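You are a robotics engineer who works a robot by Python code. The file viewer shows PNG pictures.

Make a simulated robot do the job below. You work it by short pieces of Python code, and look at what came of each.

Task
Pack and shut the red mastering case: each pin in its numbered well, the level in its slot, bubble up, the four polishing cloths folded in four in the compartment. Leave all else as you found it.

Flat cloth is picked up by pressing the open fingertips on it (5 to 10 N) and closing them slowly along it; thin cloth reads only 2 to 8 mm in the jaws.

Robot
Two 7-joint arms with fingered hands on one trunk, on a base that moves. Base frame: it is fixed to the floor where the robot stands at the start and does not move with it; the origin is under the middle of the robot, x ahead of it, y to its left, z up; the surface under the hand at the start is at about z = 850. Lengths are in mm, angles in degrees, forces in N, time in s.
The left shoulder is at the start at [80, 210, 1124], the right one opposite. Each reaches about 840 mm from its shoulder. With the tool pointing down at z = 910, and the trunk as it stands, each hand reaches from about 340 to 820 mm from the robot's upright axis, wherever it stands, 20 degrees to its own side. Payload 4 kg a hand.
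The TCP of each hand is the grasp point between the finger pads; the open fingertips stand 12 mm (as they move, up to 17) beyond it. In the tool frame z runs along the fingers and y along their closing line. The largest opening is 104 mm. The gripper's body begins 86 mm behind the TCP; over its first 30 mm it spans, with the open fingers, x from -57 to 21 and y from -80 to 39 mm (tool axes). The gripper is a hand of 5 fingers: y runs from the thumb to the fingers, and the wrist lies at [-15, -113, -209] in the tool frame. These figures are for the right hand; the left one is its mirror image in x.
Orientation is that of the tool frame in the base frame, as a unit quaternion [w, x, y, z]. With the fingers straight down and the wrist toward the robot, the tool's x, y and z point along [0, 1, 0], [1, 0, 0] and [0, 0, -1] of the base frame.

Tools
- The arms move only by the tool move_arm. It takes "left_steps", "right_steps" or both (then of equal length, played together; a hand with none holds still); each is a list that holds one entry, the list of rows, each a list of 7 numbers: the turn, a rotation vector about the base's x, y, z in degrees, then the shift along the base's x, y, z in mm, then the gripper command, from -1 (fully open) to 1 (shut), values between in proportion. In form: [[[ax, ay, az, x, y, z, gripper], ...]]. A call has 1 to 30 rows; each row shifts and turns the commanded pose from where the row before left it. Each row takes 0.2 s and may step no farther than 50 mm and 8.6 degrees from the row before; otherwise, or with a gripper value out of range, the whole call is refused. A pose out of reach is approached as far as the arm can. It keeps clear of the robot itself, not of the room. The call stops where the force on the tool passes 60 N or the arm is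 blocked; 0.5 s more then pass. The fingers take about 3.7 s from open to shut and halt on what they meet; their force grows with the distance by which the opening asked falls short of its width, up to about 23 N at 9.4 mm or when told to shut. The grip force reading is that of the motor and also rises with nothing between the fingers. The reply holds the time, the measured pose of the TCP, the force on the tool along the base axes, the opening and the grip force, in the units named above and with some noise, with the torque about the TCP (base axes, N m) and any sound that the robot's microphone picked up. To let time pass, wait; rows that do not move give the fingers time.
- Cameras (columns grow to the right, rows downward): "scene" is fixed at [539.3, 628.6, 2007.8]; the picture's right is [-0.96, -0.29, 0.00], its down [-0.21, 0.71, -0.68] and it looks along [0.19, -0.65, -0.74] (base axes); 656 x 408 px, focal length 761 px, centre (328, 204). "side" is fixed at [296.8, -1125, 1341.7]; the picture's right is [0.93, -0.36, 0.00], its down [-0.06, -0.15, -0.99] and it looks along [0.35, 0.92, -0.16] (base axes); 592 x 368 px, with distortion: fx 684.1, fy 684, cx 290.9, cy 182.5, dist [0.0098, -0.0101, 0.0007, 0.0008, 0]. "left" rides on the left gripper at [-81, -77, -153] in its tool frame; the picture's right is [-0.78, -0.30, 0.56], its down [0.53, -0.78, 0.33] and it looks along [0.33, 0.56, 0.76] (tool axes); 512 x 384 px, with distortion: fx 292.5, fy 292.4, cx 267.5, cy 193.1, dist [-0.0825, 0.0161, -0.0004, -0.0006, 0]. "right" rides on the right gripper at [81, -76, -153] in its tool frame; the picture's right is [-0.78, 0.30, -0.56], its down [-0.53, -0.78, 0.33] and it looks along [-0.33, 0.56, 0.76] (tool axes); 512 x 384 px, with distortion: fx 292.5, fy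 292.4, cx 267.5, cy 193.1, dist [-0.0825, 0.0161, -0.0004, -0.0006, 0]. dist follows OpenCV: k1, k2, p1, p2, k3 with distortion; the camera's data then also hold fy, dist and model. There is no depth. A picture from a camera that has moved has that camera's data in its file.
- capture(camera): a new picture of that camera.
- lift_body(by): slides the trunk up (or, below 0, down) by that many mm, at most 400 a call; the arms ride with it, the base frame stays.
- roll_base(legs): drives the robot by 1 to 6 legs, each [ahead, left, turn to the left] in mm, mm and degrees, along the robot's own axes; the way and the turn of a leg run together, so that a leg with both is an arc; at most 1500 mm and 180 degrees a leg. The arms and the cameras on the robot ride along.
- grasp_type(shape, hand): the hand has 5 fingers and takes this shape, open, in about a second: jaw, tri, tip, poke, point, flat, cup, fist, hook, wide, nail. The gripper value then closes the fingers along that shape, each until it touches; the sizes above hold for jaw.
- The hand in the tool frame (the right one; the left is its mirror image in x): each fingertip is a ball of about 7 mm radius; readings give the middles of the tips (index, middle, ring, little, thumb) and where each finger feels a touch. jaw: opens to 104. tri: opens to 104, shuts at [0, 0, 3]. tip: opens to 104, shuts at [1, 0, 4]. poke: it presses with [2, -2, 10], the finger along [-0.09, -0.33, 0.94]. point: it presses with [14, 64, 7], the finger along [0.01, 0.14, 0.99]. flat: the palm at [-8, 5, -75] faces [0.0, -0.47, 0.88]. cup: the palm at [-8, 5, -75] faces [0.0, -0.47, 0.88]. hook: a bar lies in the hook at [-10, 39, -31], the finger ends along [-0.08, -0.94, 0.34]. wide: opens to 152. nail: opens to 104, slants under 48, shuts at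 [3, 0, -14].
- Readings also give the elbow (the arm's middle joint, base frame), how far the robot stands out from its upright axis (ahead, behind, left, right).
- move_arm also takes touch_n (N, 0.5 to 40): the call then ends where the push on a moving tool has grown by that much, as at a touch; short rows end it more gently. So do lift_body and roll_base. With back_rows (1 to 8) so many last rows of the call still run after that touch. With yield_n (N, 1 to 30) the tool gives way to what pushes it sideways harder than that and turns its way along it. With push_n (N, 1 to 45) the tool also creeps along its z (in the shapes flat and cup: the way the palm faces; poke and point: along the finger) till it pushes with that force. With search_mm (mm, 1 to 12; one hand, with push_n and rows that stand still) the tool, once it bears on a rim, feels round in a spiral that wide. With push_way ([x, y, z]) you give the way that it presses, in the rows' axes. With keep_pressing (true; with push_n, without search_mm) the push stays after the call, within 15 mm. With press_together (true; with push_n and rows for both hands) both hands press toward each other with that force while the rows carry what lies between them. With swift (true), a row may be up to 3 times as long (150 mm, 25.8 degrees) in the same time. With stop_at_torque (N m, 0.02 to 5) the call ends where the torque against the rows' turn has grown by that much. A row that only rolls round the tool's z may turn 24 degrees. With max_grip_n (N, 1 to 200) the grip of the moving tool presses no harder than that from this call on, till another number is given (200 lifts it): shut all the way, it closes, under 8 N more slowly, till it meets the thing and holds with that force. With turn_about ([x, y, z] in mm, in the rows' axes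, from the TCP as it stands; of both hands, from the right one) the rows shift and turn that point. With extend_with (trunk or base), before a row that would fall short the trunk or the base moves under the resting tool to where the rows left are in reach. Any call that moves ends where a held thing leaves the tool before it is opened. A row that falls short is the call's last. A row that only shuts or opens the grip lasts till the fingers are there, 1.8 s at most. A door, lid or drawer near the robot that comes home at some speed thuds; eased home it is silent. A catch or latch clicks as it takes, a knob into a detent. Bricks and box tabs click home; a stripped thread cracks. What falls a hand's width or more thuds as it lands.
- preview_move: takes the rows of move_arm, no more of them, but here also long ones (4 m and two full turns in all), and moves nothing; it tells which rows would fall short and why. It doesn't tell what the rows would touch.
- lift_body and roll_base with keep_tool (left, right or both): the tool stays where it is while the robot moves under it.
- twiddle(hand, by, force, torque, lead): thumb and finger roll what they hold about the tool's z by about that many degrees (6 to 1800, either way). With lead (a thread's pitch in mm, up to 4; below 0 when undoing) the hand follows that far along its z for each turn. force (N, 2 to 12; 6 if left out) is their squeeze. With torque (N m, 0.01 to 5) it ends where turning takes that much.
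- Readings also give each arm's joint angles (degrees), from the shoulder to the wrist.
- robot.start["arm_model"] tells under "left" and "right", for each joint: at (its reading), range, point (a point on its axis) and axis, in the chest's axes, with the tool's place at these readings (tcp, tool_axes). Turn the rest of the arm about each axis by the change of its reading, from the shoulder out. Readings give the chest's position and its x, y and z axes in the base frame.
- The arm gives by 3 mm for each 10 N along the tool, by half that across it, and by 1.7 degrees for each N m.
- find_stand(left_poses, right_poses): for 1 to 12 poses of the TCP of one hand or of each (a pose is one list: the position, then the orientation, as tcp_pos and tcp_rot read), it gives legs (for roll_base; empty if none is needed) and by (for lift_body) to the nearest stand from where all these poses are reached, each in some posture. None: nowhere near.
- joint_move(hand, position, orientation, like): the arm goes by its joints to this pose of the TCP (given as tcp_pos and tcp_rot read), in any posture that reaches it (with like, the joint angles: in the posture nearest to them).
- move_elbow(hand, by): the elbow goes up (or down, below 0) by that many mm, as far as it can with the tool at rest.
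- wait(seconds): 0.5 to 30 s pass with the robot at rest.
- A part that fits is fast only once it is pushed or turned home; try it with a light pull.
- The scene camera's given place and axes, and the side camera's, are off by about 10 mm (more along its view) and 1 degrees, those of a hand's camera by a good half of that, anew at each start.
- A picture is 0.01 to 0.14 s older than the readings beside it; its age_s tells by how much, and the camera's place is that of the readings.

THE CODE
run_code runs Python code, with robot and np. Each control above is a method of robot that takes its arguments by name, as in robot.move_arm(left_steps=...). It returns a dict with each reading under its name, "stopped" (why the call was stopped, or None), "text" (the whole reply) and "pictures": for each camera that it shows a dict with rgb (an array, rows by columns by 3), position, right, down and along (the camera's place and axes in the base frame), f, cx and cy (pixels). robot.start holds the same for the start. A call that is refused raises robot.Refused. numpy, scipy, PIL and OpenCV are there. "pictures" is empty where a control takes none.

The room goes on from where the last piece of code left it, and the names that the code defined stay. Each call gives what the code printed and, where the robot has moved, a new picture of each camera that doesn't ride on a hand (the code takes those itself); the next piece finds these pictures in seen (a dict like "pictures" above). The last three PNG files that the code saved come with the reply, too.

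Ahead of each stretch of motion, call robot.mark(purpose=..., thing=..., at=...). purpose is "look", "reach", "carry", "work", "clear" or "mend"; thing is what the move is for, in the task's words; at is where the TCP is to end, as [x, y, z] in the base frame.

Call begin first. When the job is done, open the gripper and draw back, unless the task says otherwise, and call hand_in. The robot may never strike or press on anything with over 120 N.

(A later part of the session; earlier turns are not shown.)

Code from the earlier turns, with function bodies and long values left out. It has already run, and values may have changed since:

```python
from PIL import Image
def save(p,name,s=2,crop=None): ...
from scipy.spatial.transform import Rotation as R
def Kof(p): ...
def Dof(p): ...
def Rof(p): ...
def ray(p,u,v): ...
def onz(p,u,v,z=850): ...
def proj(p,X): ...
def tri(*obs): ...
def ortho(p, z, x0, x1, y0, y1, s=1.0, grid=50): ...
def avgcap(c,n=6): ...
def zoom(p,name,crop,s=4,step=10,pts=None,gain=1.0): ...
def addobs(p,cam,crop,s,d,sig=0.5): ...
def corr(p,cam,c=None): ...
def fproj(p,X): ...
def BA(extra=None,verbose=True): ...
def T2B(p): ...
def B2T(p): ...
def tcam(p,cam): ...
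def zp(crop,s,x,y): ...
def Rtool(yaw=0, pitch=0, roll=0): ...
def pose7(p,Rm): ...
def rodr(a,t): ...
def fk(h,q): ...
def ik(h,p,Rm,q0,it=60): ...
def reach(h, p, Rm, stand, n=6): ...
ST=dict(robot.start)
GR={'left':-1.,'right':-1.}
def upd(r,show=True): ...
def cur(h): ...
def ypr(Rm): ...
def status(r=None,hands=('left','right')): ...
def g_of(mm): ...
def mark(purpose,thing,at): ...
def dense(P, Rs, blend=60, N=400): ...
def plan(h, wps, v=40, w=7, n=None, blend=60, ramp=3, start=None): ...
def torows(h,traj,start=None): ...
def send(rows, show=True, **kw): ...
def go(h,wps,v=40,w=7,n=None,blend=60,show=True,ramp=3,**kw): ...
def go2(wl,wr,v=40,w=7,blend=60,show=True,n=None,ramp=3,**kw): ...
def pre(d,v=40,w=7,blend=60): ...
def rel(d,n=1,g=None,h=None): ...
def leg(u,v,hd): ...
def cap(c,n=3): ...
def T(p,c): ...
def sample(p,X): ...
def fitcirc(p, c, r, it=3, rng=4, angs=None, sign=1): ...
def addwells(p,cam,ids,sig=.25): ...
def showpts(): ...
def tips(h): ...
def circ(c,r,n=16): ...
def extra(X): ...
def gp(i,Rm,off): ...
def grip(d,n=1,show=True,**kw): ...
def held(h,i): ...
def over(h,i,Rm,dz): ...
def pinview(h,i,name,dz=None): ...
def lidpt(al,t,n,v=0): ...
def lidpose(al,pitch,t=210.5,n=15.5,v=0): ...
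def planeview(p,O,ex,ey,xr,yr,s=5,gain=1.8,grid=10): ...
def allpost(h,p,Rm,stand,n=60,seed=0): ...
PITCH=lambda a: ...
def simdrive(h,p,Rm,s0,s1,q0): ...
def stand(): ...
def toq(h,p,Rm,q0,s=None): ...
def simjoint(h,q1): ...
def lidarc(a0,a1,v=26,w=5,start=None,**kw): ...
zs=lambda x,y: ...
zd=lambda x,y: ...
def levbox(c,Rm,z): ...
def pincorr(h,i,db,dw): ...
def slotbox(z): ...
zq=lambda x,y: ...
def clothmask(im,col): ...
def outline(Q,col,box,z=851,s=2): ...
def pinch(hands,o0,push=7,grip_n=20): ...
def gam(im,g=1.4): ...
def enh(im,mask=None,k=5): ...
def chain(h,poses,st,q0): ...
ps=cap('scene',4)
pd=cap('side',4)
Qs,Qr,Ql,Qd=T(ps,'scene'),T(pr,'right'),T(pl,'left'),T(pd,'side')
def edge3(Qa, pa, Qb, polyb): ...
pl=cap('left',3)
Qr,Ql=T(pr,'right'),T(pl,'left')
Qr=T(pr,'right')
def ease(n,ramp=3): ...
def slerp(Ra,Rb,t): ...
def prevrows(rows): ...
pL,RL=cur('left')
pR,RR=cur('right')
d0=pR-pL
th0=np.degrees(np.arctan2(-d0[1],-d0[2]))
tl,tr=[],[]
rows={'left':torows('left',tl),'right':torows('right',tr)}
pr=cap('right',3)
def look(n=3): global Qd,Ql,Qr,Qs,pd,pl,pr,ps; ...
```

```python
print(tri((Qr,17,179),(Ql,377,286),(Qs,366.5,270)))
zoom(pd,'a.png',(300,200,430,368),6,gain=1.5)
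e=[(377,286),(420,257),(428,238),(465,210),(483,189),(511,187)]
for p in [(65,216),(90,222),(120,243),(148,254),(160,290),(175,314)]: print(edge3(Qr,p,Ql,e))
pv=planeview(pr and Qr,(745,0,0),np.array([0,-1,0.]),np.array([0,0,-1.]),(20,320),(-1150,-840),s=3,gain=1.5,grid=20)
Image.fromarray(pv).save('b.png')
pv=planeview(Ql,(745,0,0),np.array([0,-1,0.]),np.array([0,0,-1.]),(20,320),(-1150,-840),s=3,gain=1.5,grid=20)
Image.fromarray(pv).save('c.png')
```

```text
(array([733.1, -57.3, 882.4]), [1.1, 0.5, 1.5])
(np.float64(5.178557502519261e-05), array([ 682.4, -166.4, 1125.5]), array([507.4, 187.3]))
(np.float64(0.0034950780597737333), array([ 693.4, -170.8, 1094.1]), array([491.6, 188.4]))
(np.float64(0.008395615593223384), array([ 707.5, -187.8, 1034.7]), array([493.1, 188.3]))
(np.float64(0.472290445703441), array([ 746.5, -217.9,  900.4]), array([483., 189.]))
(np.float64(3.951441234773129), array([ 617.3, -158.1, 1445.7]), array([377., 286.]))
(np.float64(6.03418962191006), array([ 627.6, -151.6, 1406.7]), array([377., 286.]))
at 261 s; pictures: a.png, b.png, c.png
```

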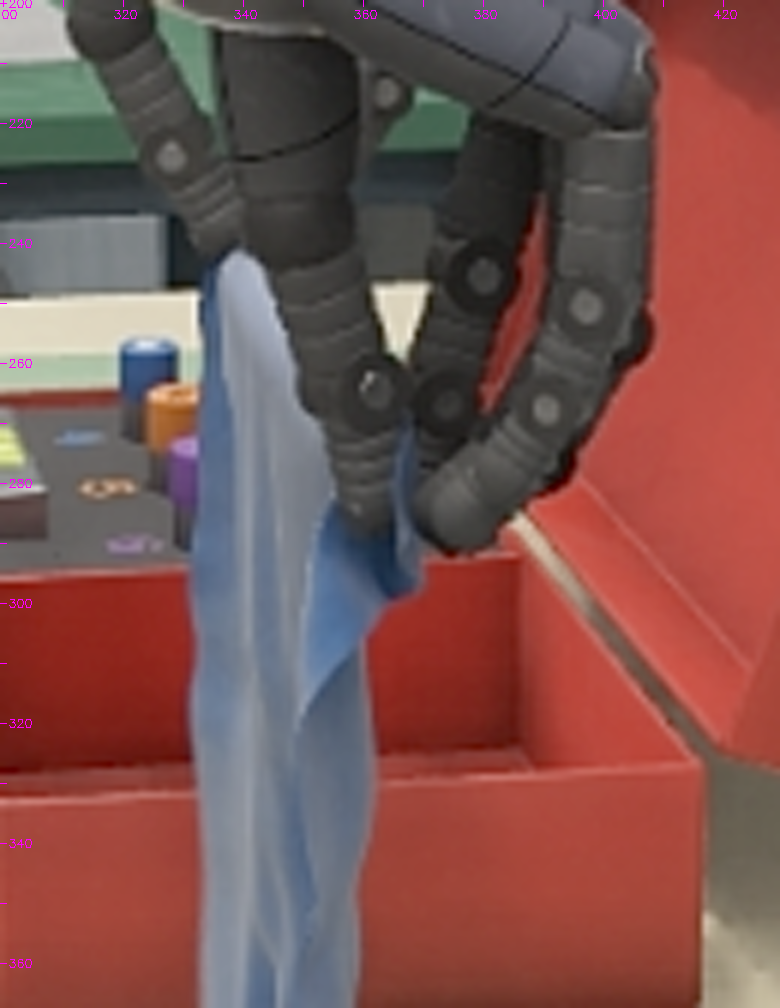

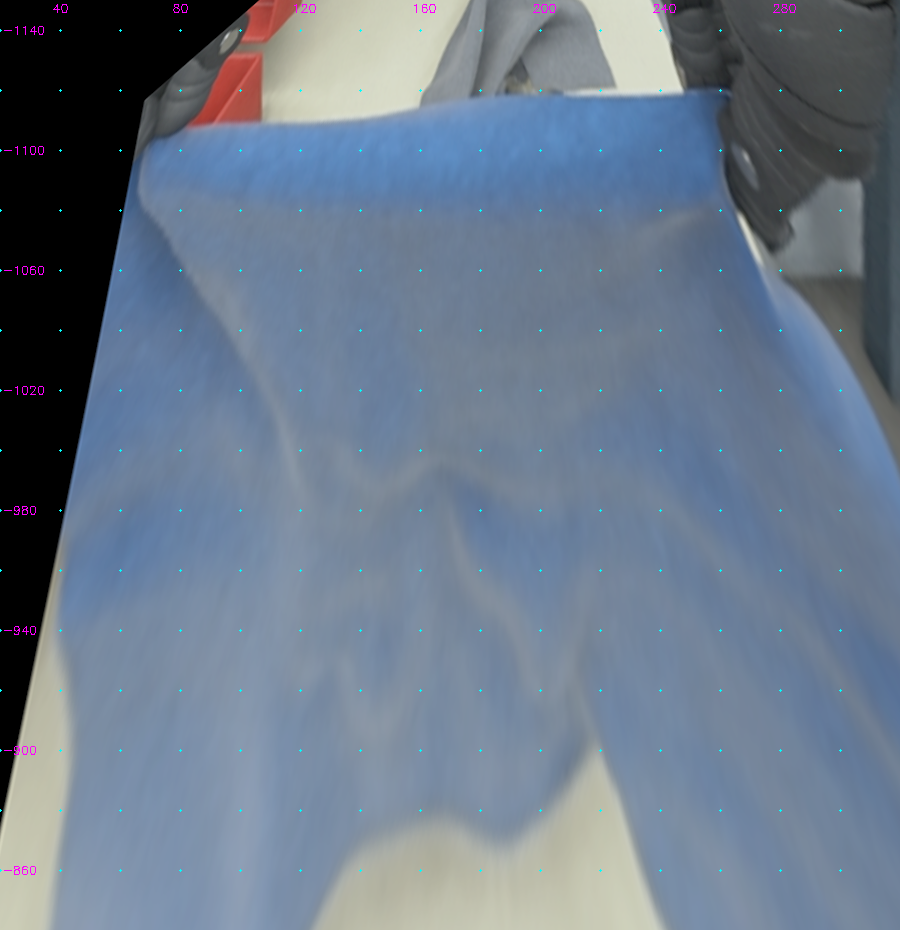

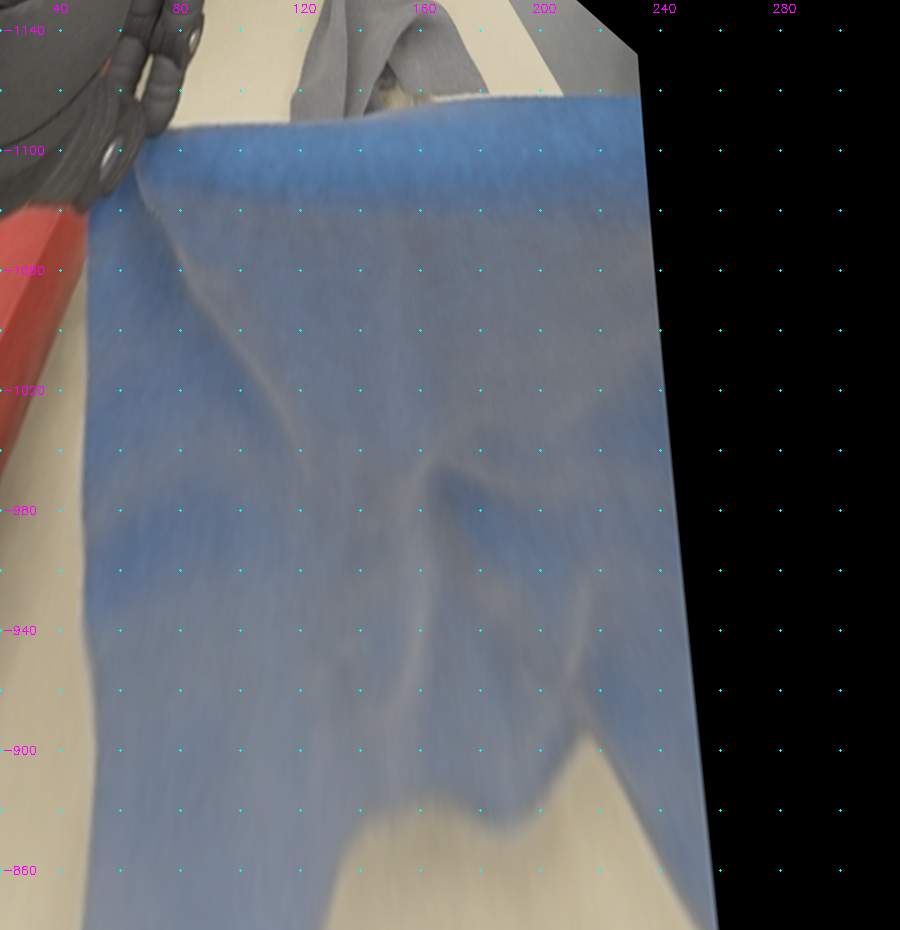

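```python
print(onz(Qr,175,314,880))
def both(path,vl,vr,yl=-8,yr=8,pitch=0,o=None):
    return ([((u,vl,z),Rtool(yl,pitch),o) for u,z in path],[((u,vr,z),Rtool(yr,pitch),o) for u,z in path])
wl,wr=both([(735,1075),(575,932)],-60,-263)
pre({'left':wl,'right':wr})
mark('work','blue polishing cloth',(575,-263,932))
go2(wl,wr,v=24,blend=40)
look()
def views(z=852,box=(470,900,-380,60),s=2):
    Image.fromarray(gam(ortho(Qs,z,*box,s))).save('a.png');Image.fromarray(gam(ortho(Qr,z,*box,s))).save('b.png');Image.fromarray(gam(ortho(Ql,z,*box,s))).save('c.png')
views()
```

```text
[ 712.6 -289.2  880. ]
10 rows: every row is in reach
left fingertips at the last pose, as now bent (base frame): [[547.0, -212.0, 928.0], [551.0, -196.0, 929.0], [555.0, -179.0, 932.0], [563.0, -165.0, 944.0], [540.0, -202.0, 932.0]]
right fingertips at the last pose, as now bent (base frame): [[493.0, -398.0, 928.0], [491.0, -411.0, 926.0], [486.0, -427.0, 932.0], [486.0, -443.0, 944.0], [483.0, -400.0, 928.0]]
  > left joints allow a turn about the tool's z of: [220.0, -40.0]
  > right joints allow a turn about the tool's z of: [120.0, -30.0]
t 267.6 base [ 107.6 -113.7] 0.4 chest z 1230.0
  l [574.2 -59.5 932.3] [-8.1 -0.4 -0. ] F [1.3 0.  1.8] gap 4.1 gf 14.8 elb [318. 170. 969.] q [22, 32, -60, 109, 8, -93, 36]
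  r [ 575.2 -262.6  932.3] [ 7.7  0.2 -0.1] F [1.1 1.  0.4] gap 0.0 gf 14.9 elb [ 364. -568. 1212.] q [51, 85, -108, 115, 41, -60, 73]
at 268 s; pictures: scene, side, a.png, b.png, c.png
```

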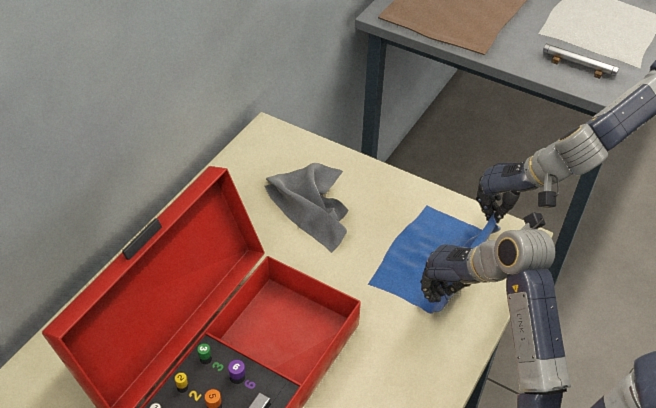

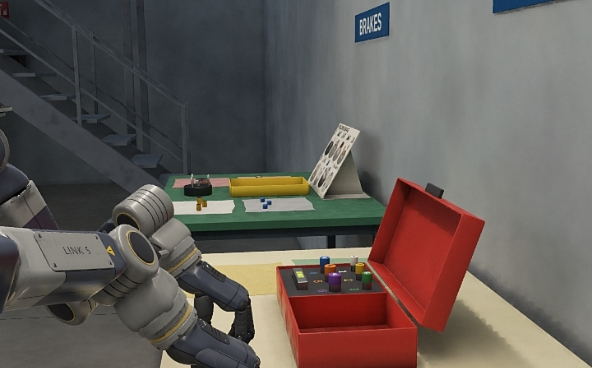

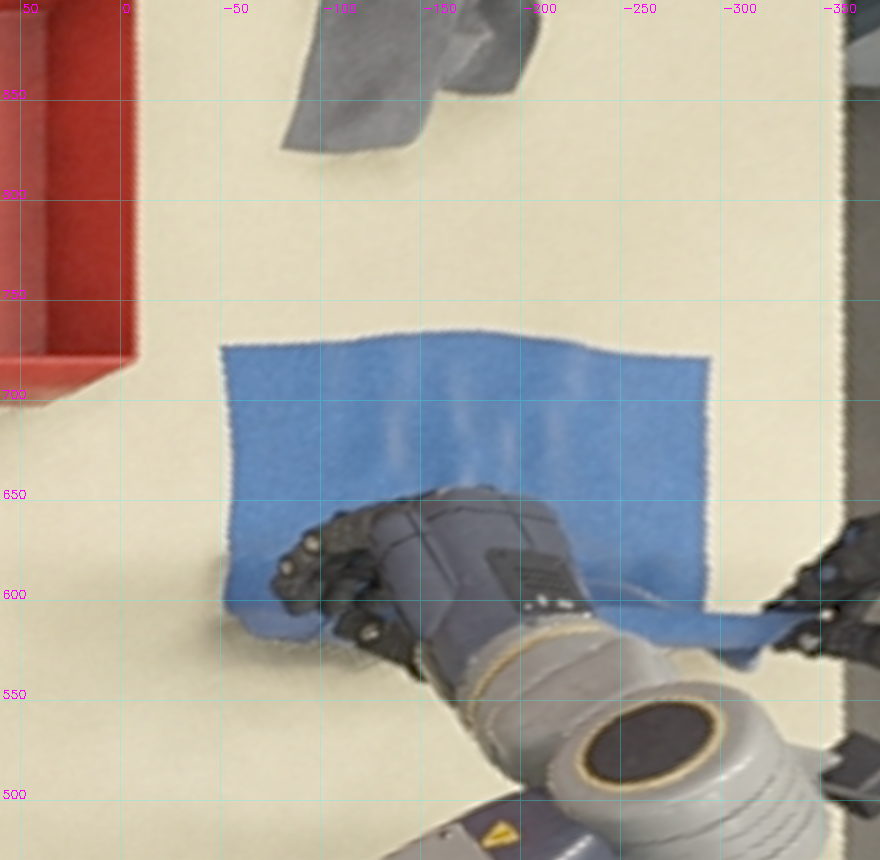

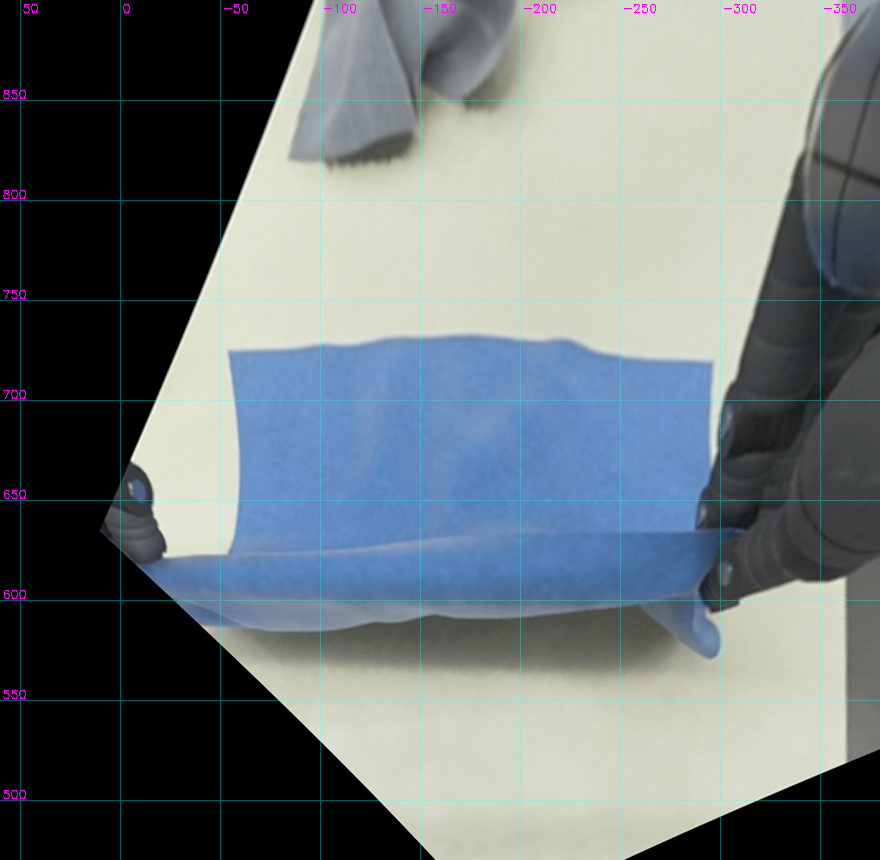

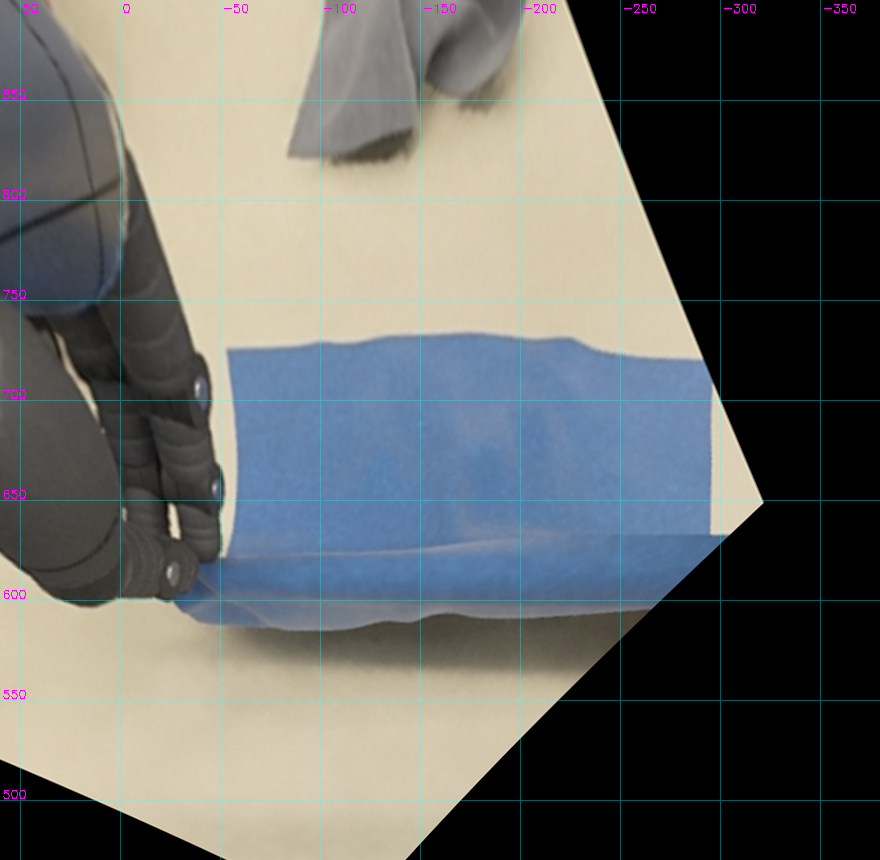

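```python
wl=[((650,-66,925),Rtool(-8,0),None),((692,-69,890),None,None),((706,-70,870),None,None)]
wr=[((650,-270,925),Rtool(8,0),None),((692,-274,890),None,None),((706,-275,870),None,None)]
mark('work','blue polishing cloth',(706,-275,870))
go2(wl,wr,v=20,blend=40)
look()
views(854)
```

```text
> left joints allow a turn about the tool's z of: [100.0, -100.0]
  > right joints allow a turn about the tool's z of: [120.0, -20.0]
t 270.6 base [ 107.6 -113.7] 0.4 chest z 1232.0
  l [705.9 -69.3 870.1] [-7.6  0.2  0. ] F [ 1.2 -1.3  2.1] gap 4.1 gf 15.4 elb [ 376.  157. 1005.] q [13, 43, -54, 75, 14, -70, 34]
  r [ 705.3 -274.6  870.1] [ 8.3 -0.1 -0.1] F [-0.4  0.2 -0.9] gap 0.0 gf 14.6 elb [ 410. -522. 1182.] q [39, 79, -109, 81, 49, -44, 56]
at 271 s; pictures: scene, side, a.png, b.png, c.png
```

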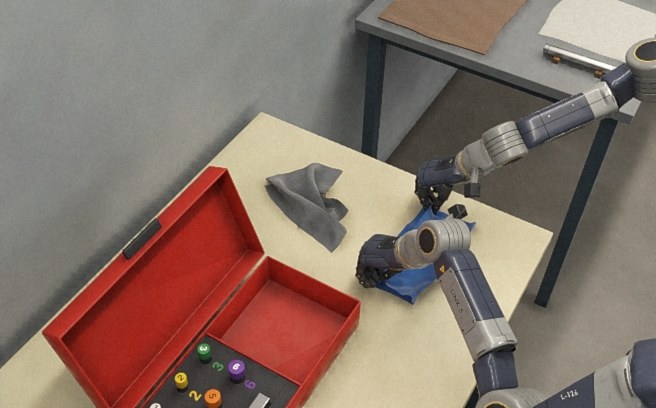

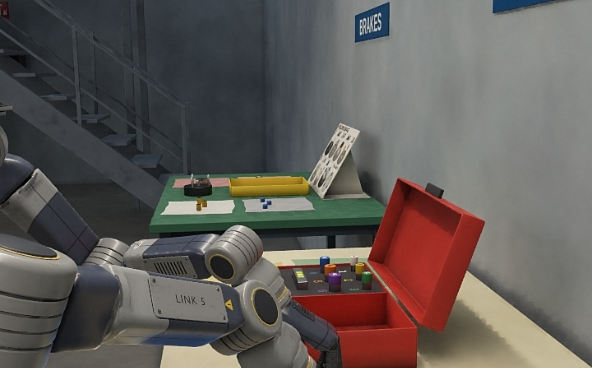

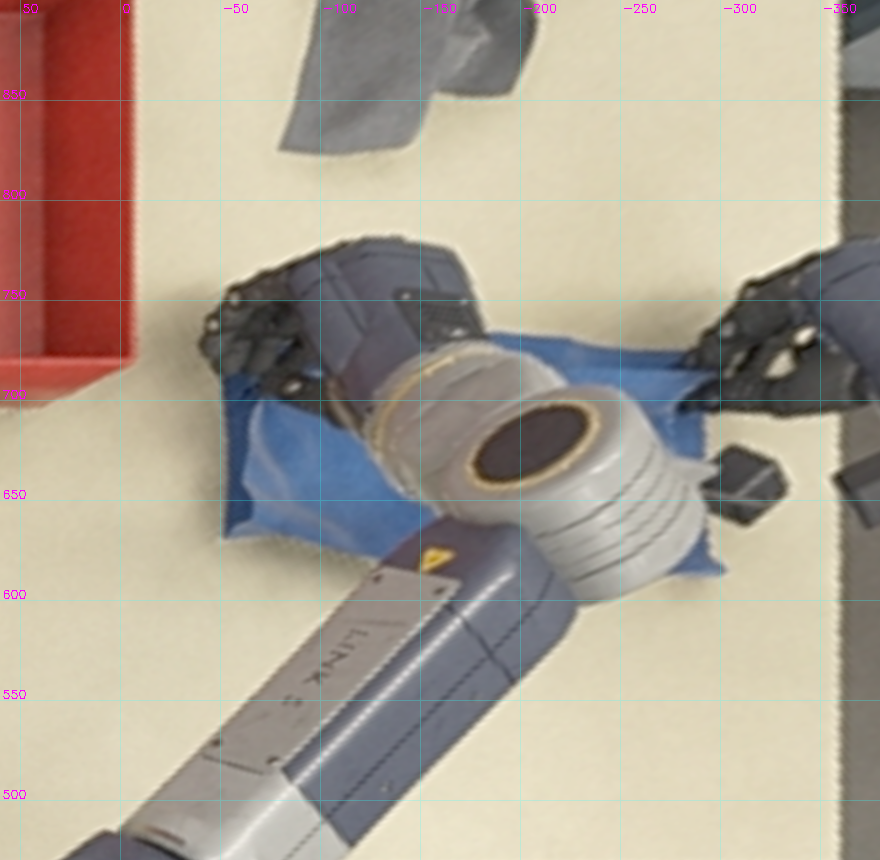

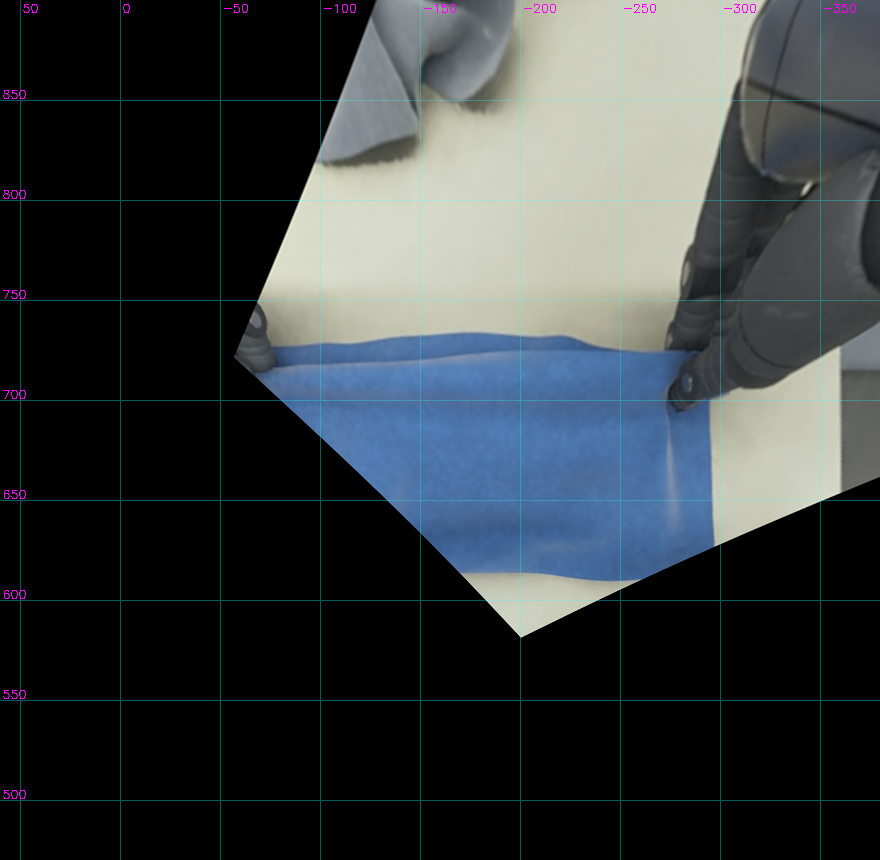

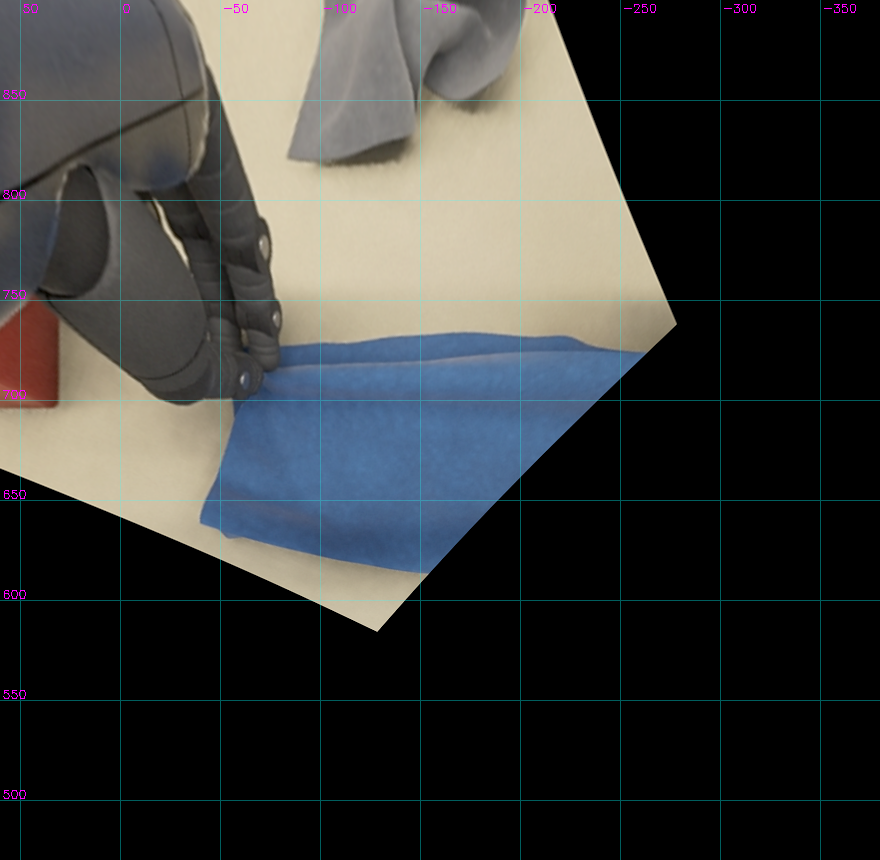

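```python
mark('clear','blue polishing cloth',(722,-290,915))
g=g_of(40)
rl=rel((15,0,-1),6,g=g,h='left');rr=rel((15,-1,-1),6,g=g,h='right')
rl+=rel((3,-2,12),2,g=g_of(60),h='left')+rel((-6,-10,36),2,g=g_of(60),h='left');rr+=rel((3,-3,12),2,g=g,h='right')+rel((0,-14,36),2,g=g,h='right')
send({'left':rl,'right':rr})
look()
views(854)
```

```text
> left joints allow a turn about the tool's z of: [100.0, -90.0]
  > right joints allow a turn about the tool's z of: [120.0, -100.0]
t 273.6 base [ 107.6 -113.7] 0.4 chest z 1231.0
  l [717.4 -81.6 915.9] [-7.6  0.2  0. ] F [ 1.3 -0.1  1. ] gap 58.9 gf 0.0 elb [ 402.  148. 1026.] q [9, 49, -51, 75, 17, -75, 34]
  r [ 723.8 -292.9  916.7] [ 8.3 -0.   0. ] F [ 0.4  1.6 -1.4] gap 41.2 gf 0.1 elb [ 409. -529. 1215.] q [40, 86, -107, 80, 60, -44, 49]
at 274 s; pictures: scene, side, a.png, b.png, c.png
```

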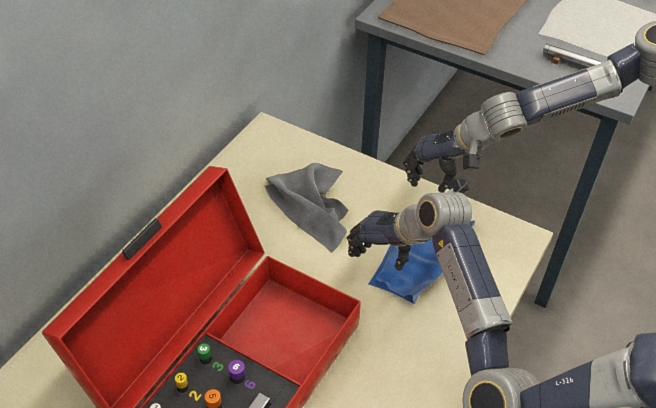

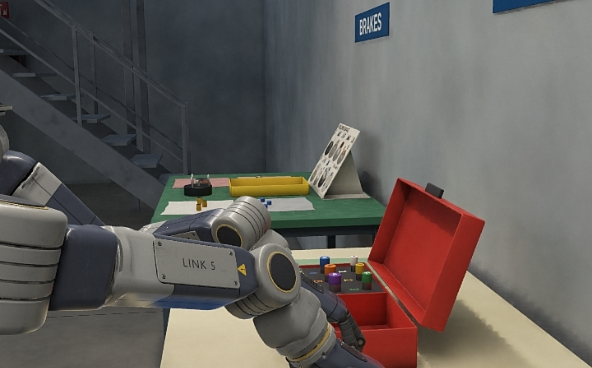

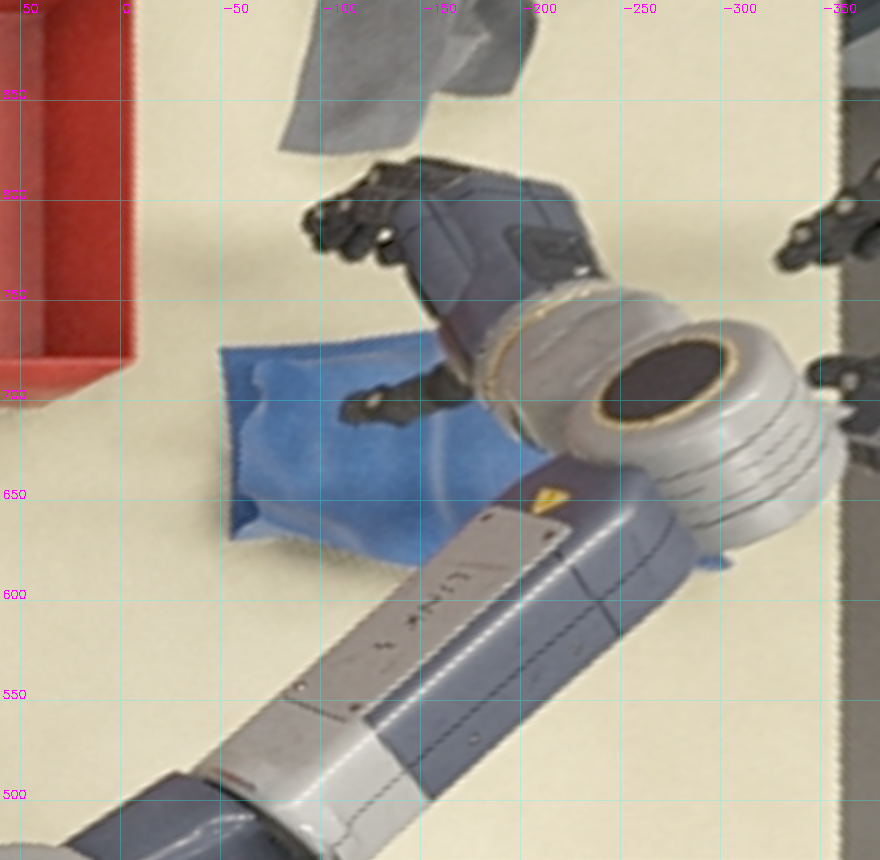

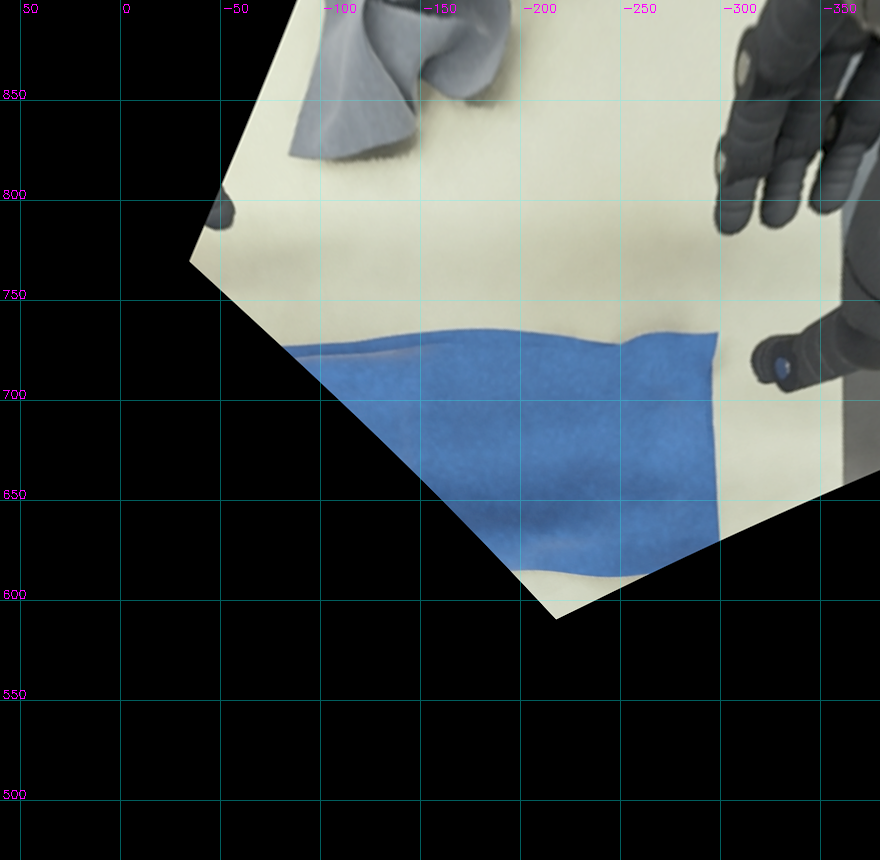

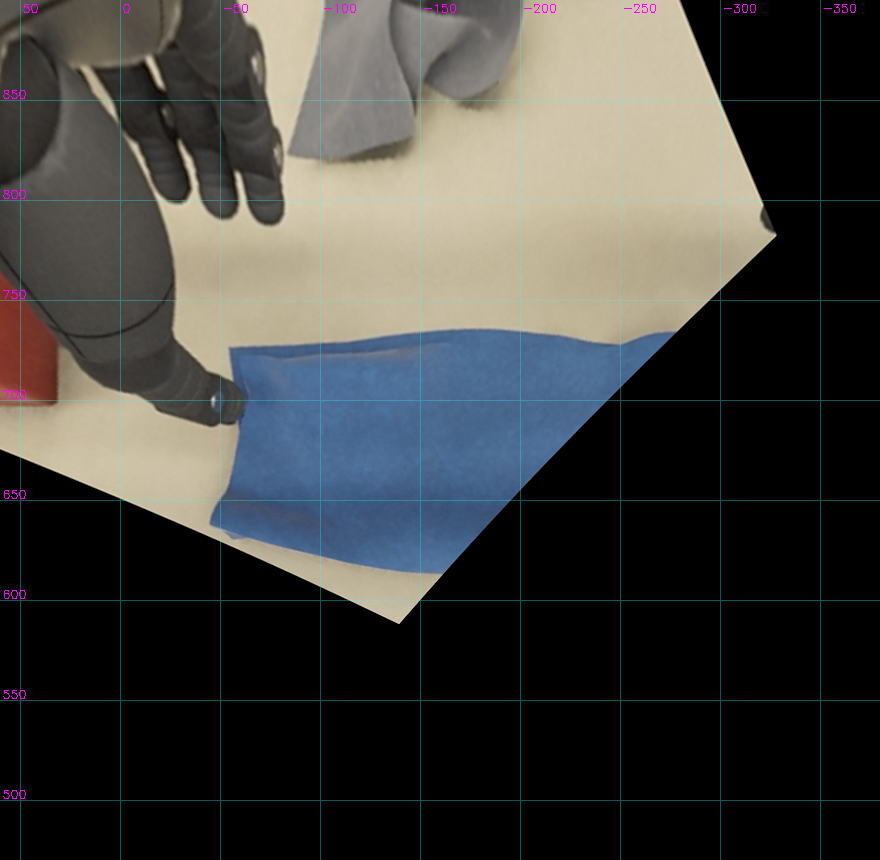

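```python
pl=cap('left',8);Ql=T(pl,'left');ps=cap('scene',8);Qs=T(ps,'scene');pr=cap('right',8);Qr=T(pr,'right')
im=ortho(Ql,856,600,760,-200,-30,5,0);Image.fromarray(np.hstack([gam(im,1.5),np.stack([enh(im,clothmask(im,'blue'),10)]*3,-1)])).save('a.png')
zoom(ps,'b.png',(355,225,455,315),9,gain=1.3)
im=ortho(Qr,856,600,760,-320,-70,4,0);Image.fromarray(np.stack([enh(im,clothmask(im,'blue'),10)]*3,-1)).save('c.png')
```

```text
at 274 s; pictures: a.png, b.png, c.png
```

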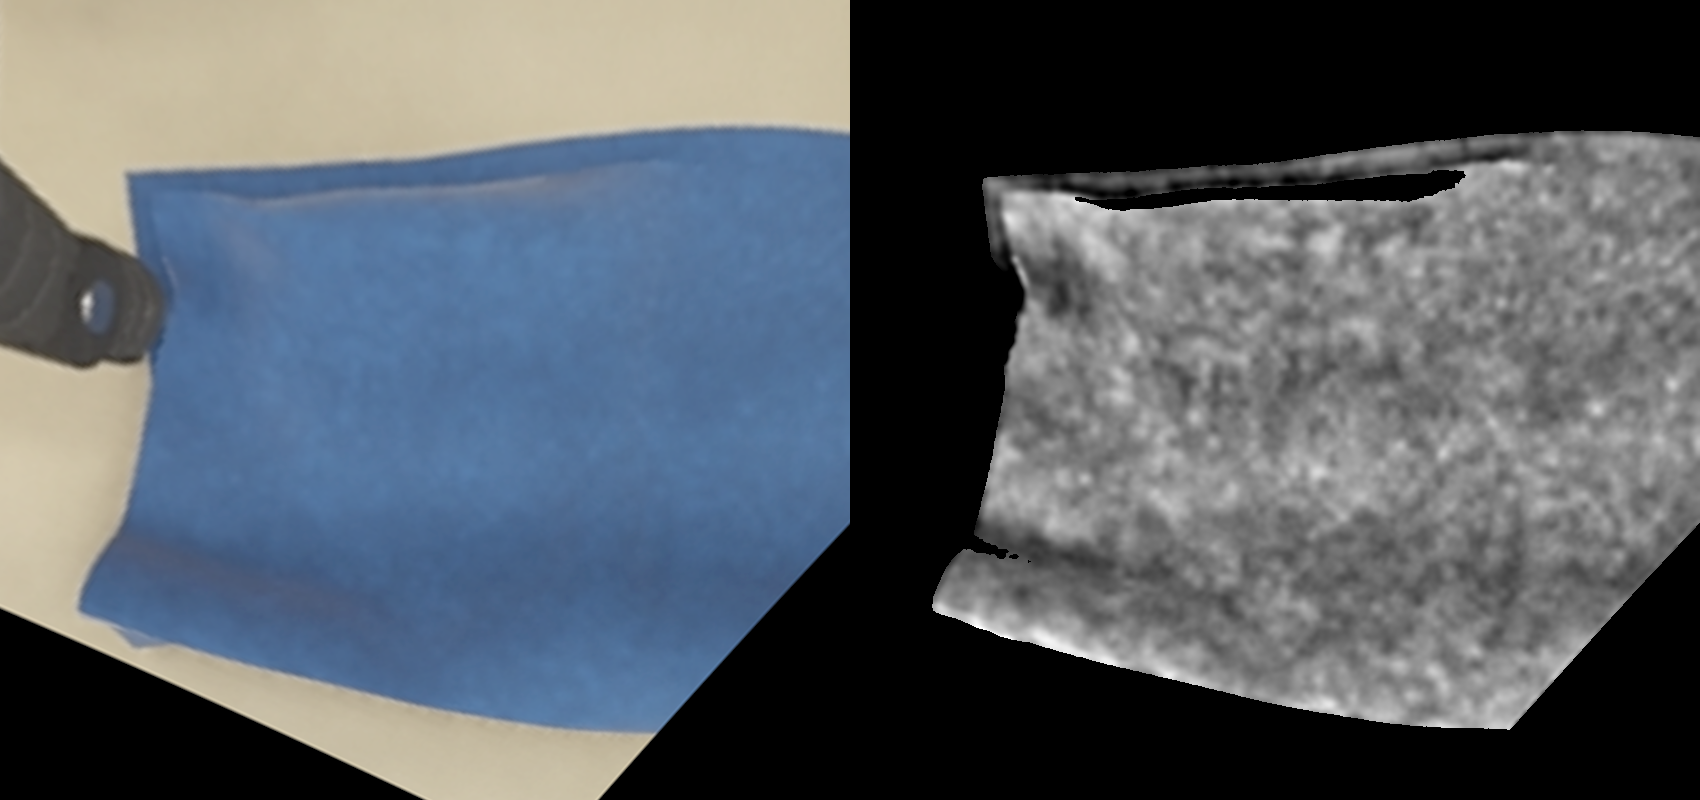

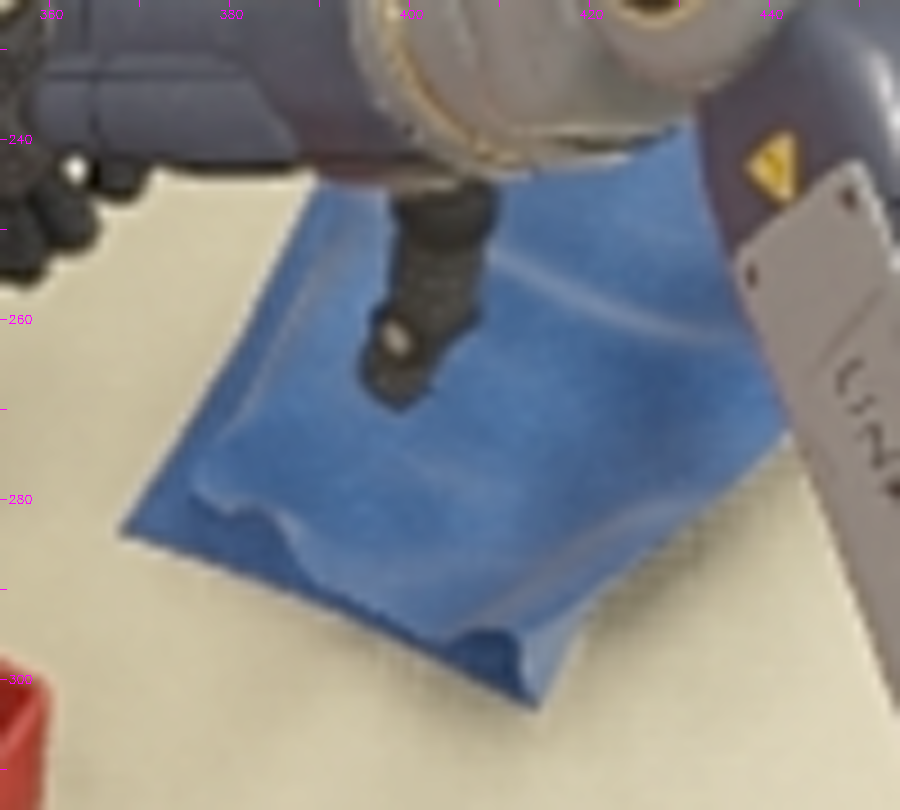

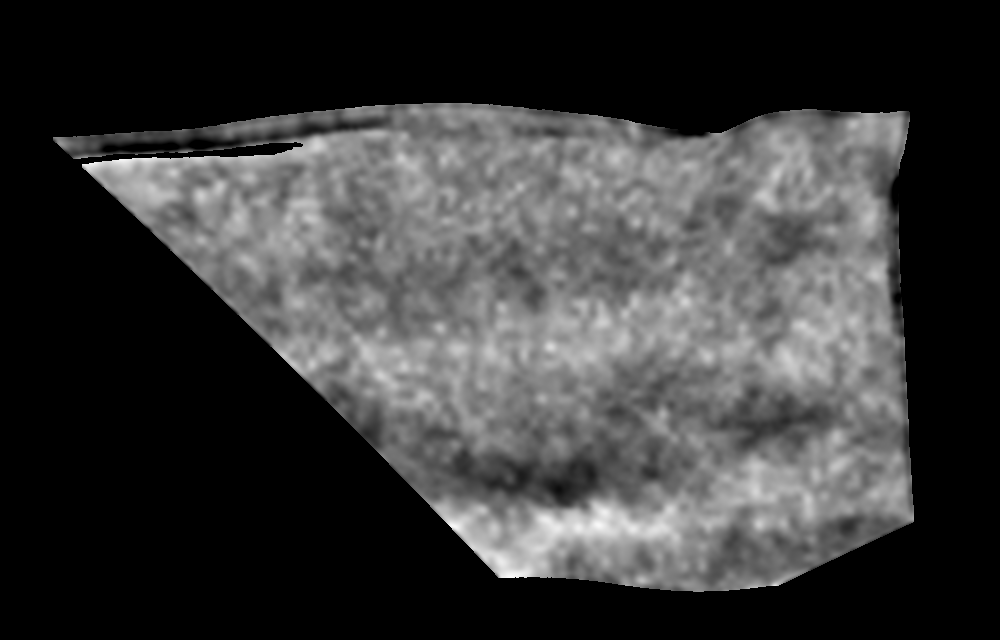

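```python
Rq=Rtool(-90,0.5)
wl=[((690,-150,925),Rtool(-65,0.5),90),((672,-176.5,895),Rq,90),((672,-176.5,872),Rq,90)]
wr=[((735,-365,965),Rtool(30,0),None)]
pre({'left':wl,'right':wr})
chain('left',[((672,-176.5,866),Rq),((672,-176,1000),Rq),((740,-20,1040),Rtool(-40,0)),((725,134,1000),Rtool(0,0)),((830,134,870),Rtool(0,0)),((755,134,870),Rtool(0,0))],stand(),ST['left_joint angles'])
```

```text
16 rows: every row is in reach
left fingertips at the last pose, as now bent (base frame): [[591.0, -375.0, 869.0], [607.0, -379.0, 869.0], [624.0, -384.0, 872.0], [638.0, -389.0, 885.0], [616.0, -304.0, 870.0]]
right fingertips at the last pose, as now bent (base frame): [[643.0, -525.0, 961.0], [648.0, -542.0, 961.0], [652.0, -557.0, 965.0], [659.0, -572.0, 978.0], [591.0, -546.0, 962.0]]
    l [ 672. -176.  866.] [-90.    0.5   0. ] err 0.0 q [ -1.  60. -54.  42.  77. -69. -64.] elb [ 441.  112. 1070.]
    l [ 672 -176 1000] [-90.    0.5   0. ] err 0.0 q [  2.  71. -51.  51.  79. -81. -52.] elb [ 466.  123. 1120.]
    l [ 740  -20 1040] [-40.  -0.   0.] err 0.1 q [ 22.  70. -53.  68.  60. -77.  -9.] elb [ 439.  217. 1118.]
    l [ 725  134 1000] [ 0. -0.  0.] err 0.0 q [ 40.  61. -57.  82.  38. -80.  23.] elb [ 374.  275. 1075.]
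    l [830 134 870] [ 0. -0.  0.] err 0.1 q [ 22.  62. -56.  39.  40. -51.  12.] elb [ 422.  211. 1081.]
    l [755 134 870] [ 0. -0.  0.] err 0.1 q [ 36.  51. -61.  66.  32. -60.  19.] elb [ 361.  248. 1037.]
at 274 s; pictures: scene, side
```

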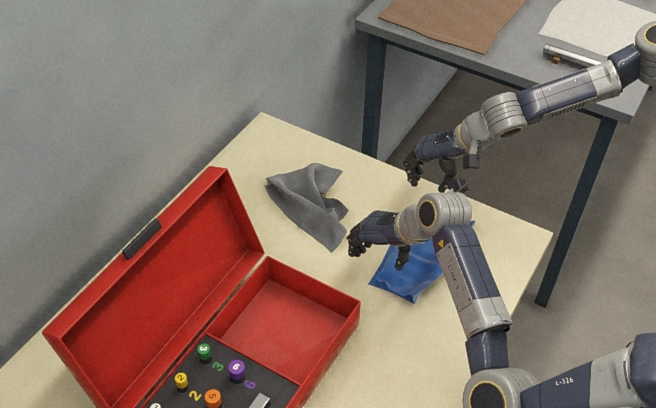

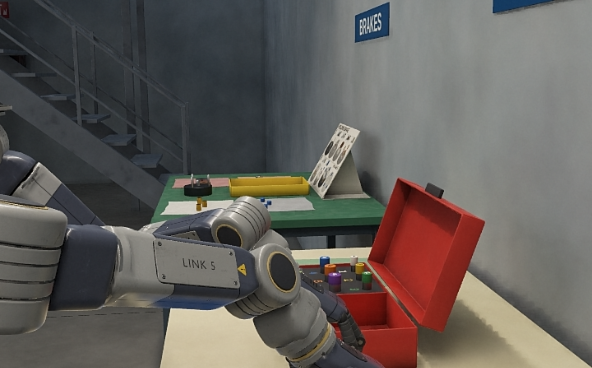

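```python
mark('reach','blue polishing cloth',(672,-176.5,866))
go2(wl,wr,v=30,w=7.5,blend=40)
mark('work','blue polishing cloth',(672,-176.5,864))
send({'left':[[0]*6+[GR['left']]]*4},push_n=7)
print(tips('left'))
send({'left':[[0]*6+[g_of(o)] for o in np.arange(86,40,-4)]},push_n=7,max_grip_n=15)
look()
zoom(pl,'c.png',(120,60,512,384),3,step=20,gain=1.4)
zoom(pr,'b.png',(0,100,330,384),3,step=20,gain=1.4)
zoom(ps,'a.png',(355,180,505,330),6,gain=1.3)
```

```text
> left joints allow a turn about the tool's z of: [30.0, -160.0]
  > right joints allow a turn about the tool's z of: [150.0, -70.0]
t 277.2 base [ 107.6 -113.7] 0.4 chest z 1231.3
  l [ 672.5 -176.7  872.8] [-90.1   0.4  -0.3] F [0.8 0.2 1.6] gap 91.3 gf 0.1 elb [ 437.  110. 1065.] q [-1, 59, -49, 44, 73, -72, -63]
  r [ 735.4 -365.5  964.6] [29.4  0.   0.2] F [-0.6  2.2  0.4] gap 41.2 gf 0.0 elb [ 371. -563. 1212.] q [49, 86, -96, 70, 95, -46, -11]
  > left joints allow a turn about the tool's z of: [20.0, -160.0]
t 278.5 base [ 107.6 -113.7] 0.4 chest z 1231.3
  l [ 672.3 -176.3  866.7] [-90.1   0.4  -0.3] F [ 0.2 -0.8  0.9] gap 91.3 gf 0.1 elb [ 437.  109. 1063.] q [-1, 58, -49, 43, 73, -71, -64]
  r [ 735.4 -365.4  964.6] [30.   0.   0.2] F [-0.5  2.3  0. ] gap 41.2 gf 0.1 elb [ 371. -563. 1211.] q [49, 86, -96, 70, 95, -47, -12]
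[[ 665.3 -228.9  862.4]
 [ 683.2 -229.   863.6]
 [ 699.8 -228.3  866. ]
 [ 714.  -227.9  882.2]
 [ 671.8 -122.9  862.9]]
  > left joints allow a turn about the tool's z of: [20.0, -160.0]
t 284.2 base [ 107.6 -113.7] 0.4 chest z 1231.4
  l [ 672.3 -177.5  861.2] [-90.1   0.7  -0.3] F [0.5 0.6 6.5] gap 30.6 gf 2.3 elb [ 435.  107. 1061.] q [-1, 58, -49, 42, 73, -70, -65]
  r [ 735.1 -365.5  965. ] [30.   0.   0.2] F [-0.5  2.2  0.3] gap 41.2 gf 0.0 elb [ 372. -561. 1211.] q [49, 86, -96, 70, 95, -47, -12]
at 284 s; pictures: scene, side, c.png, b.png, a.png
```

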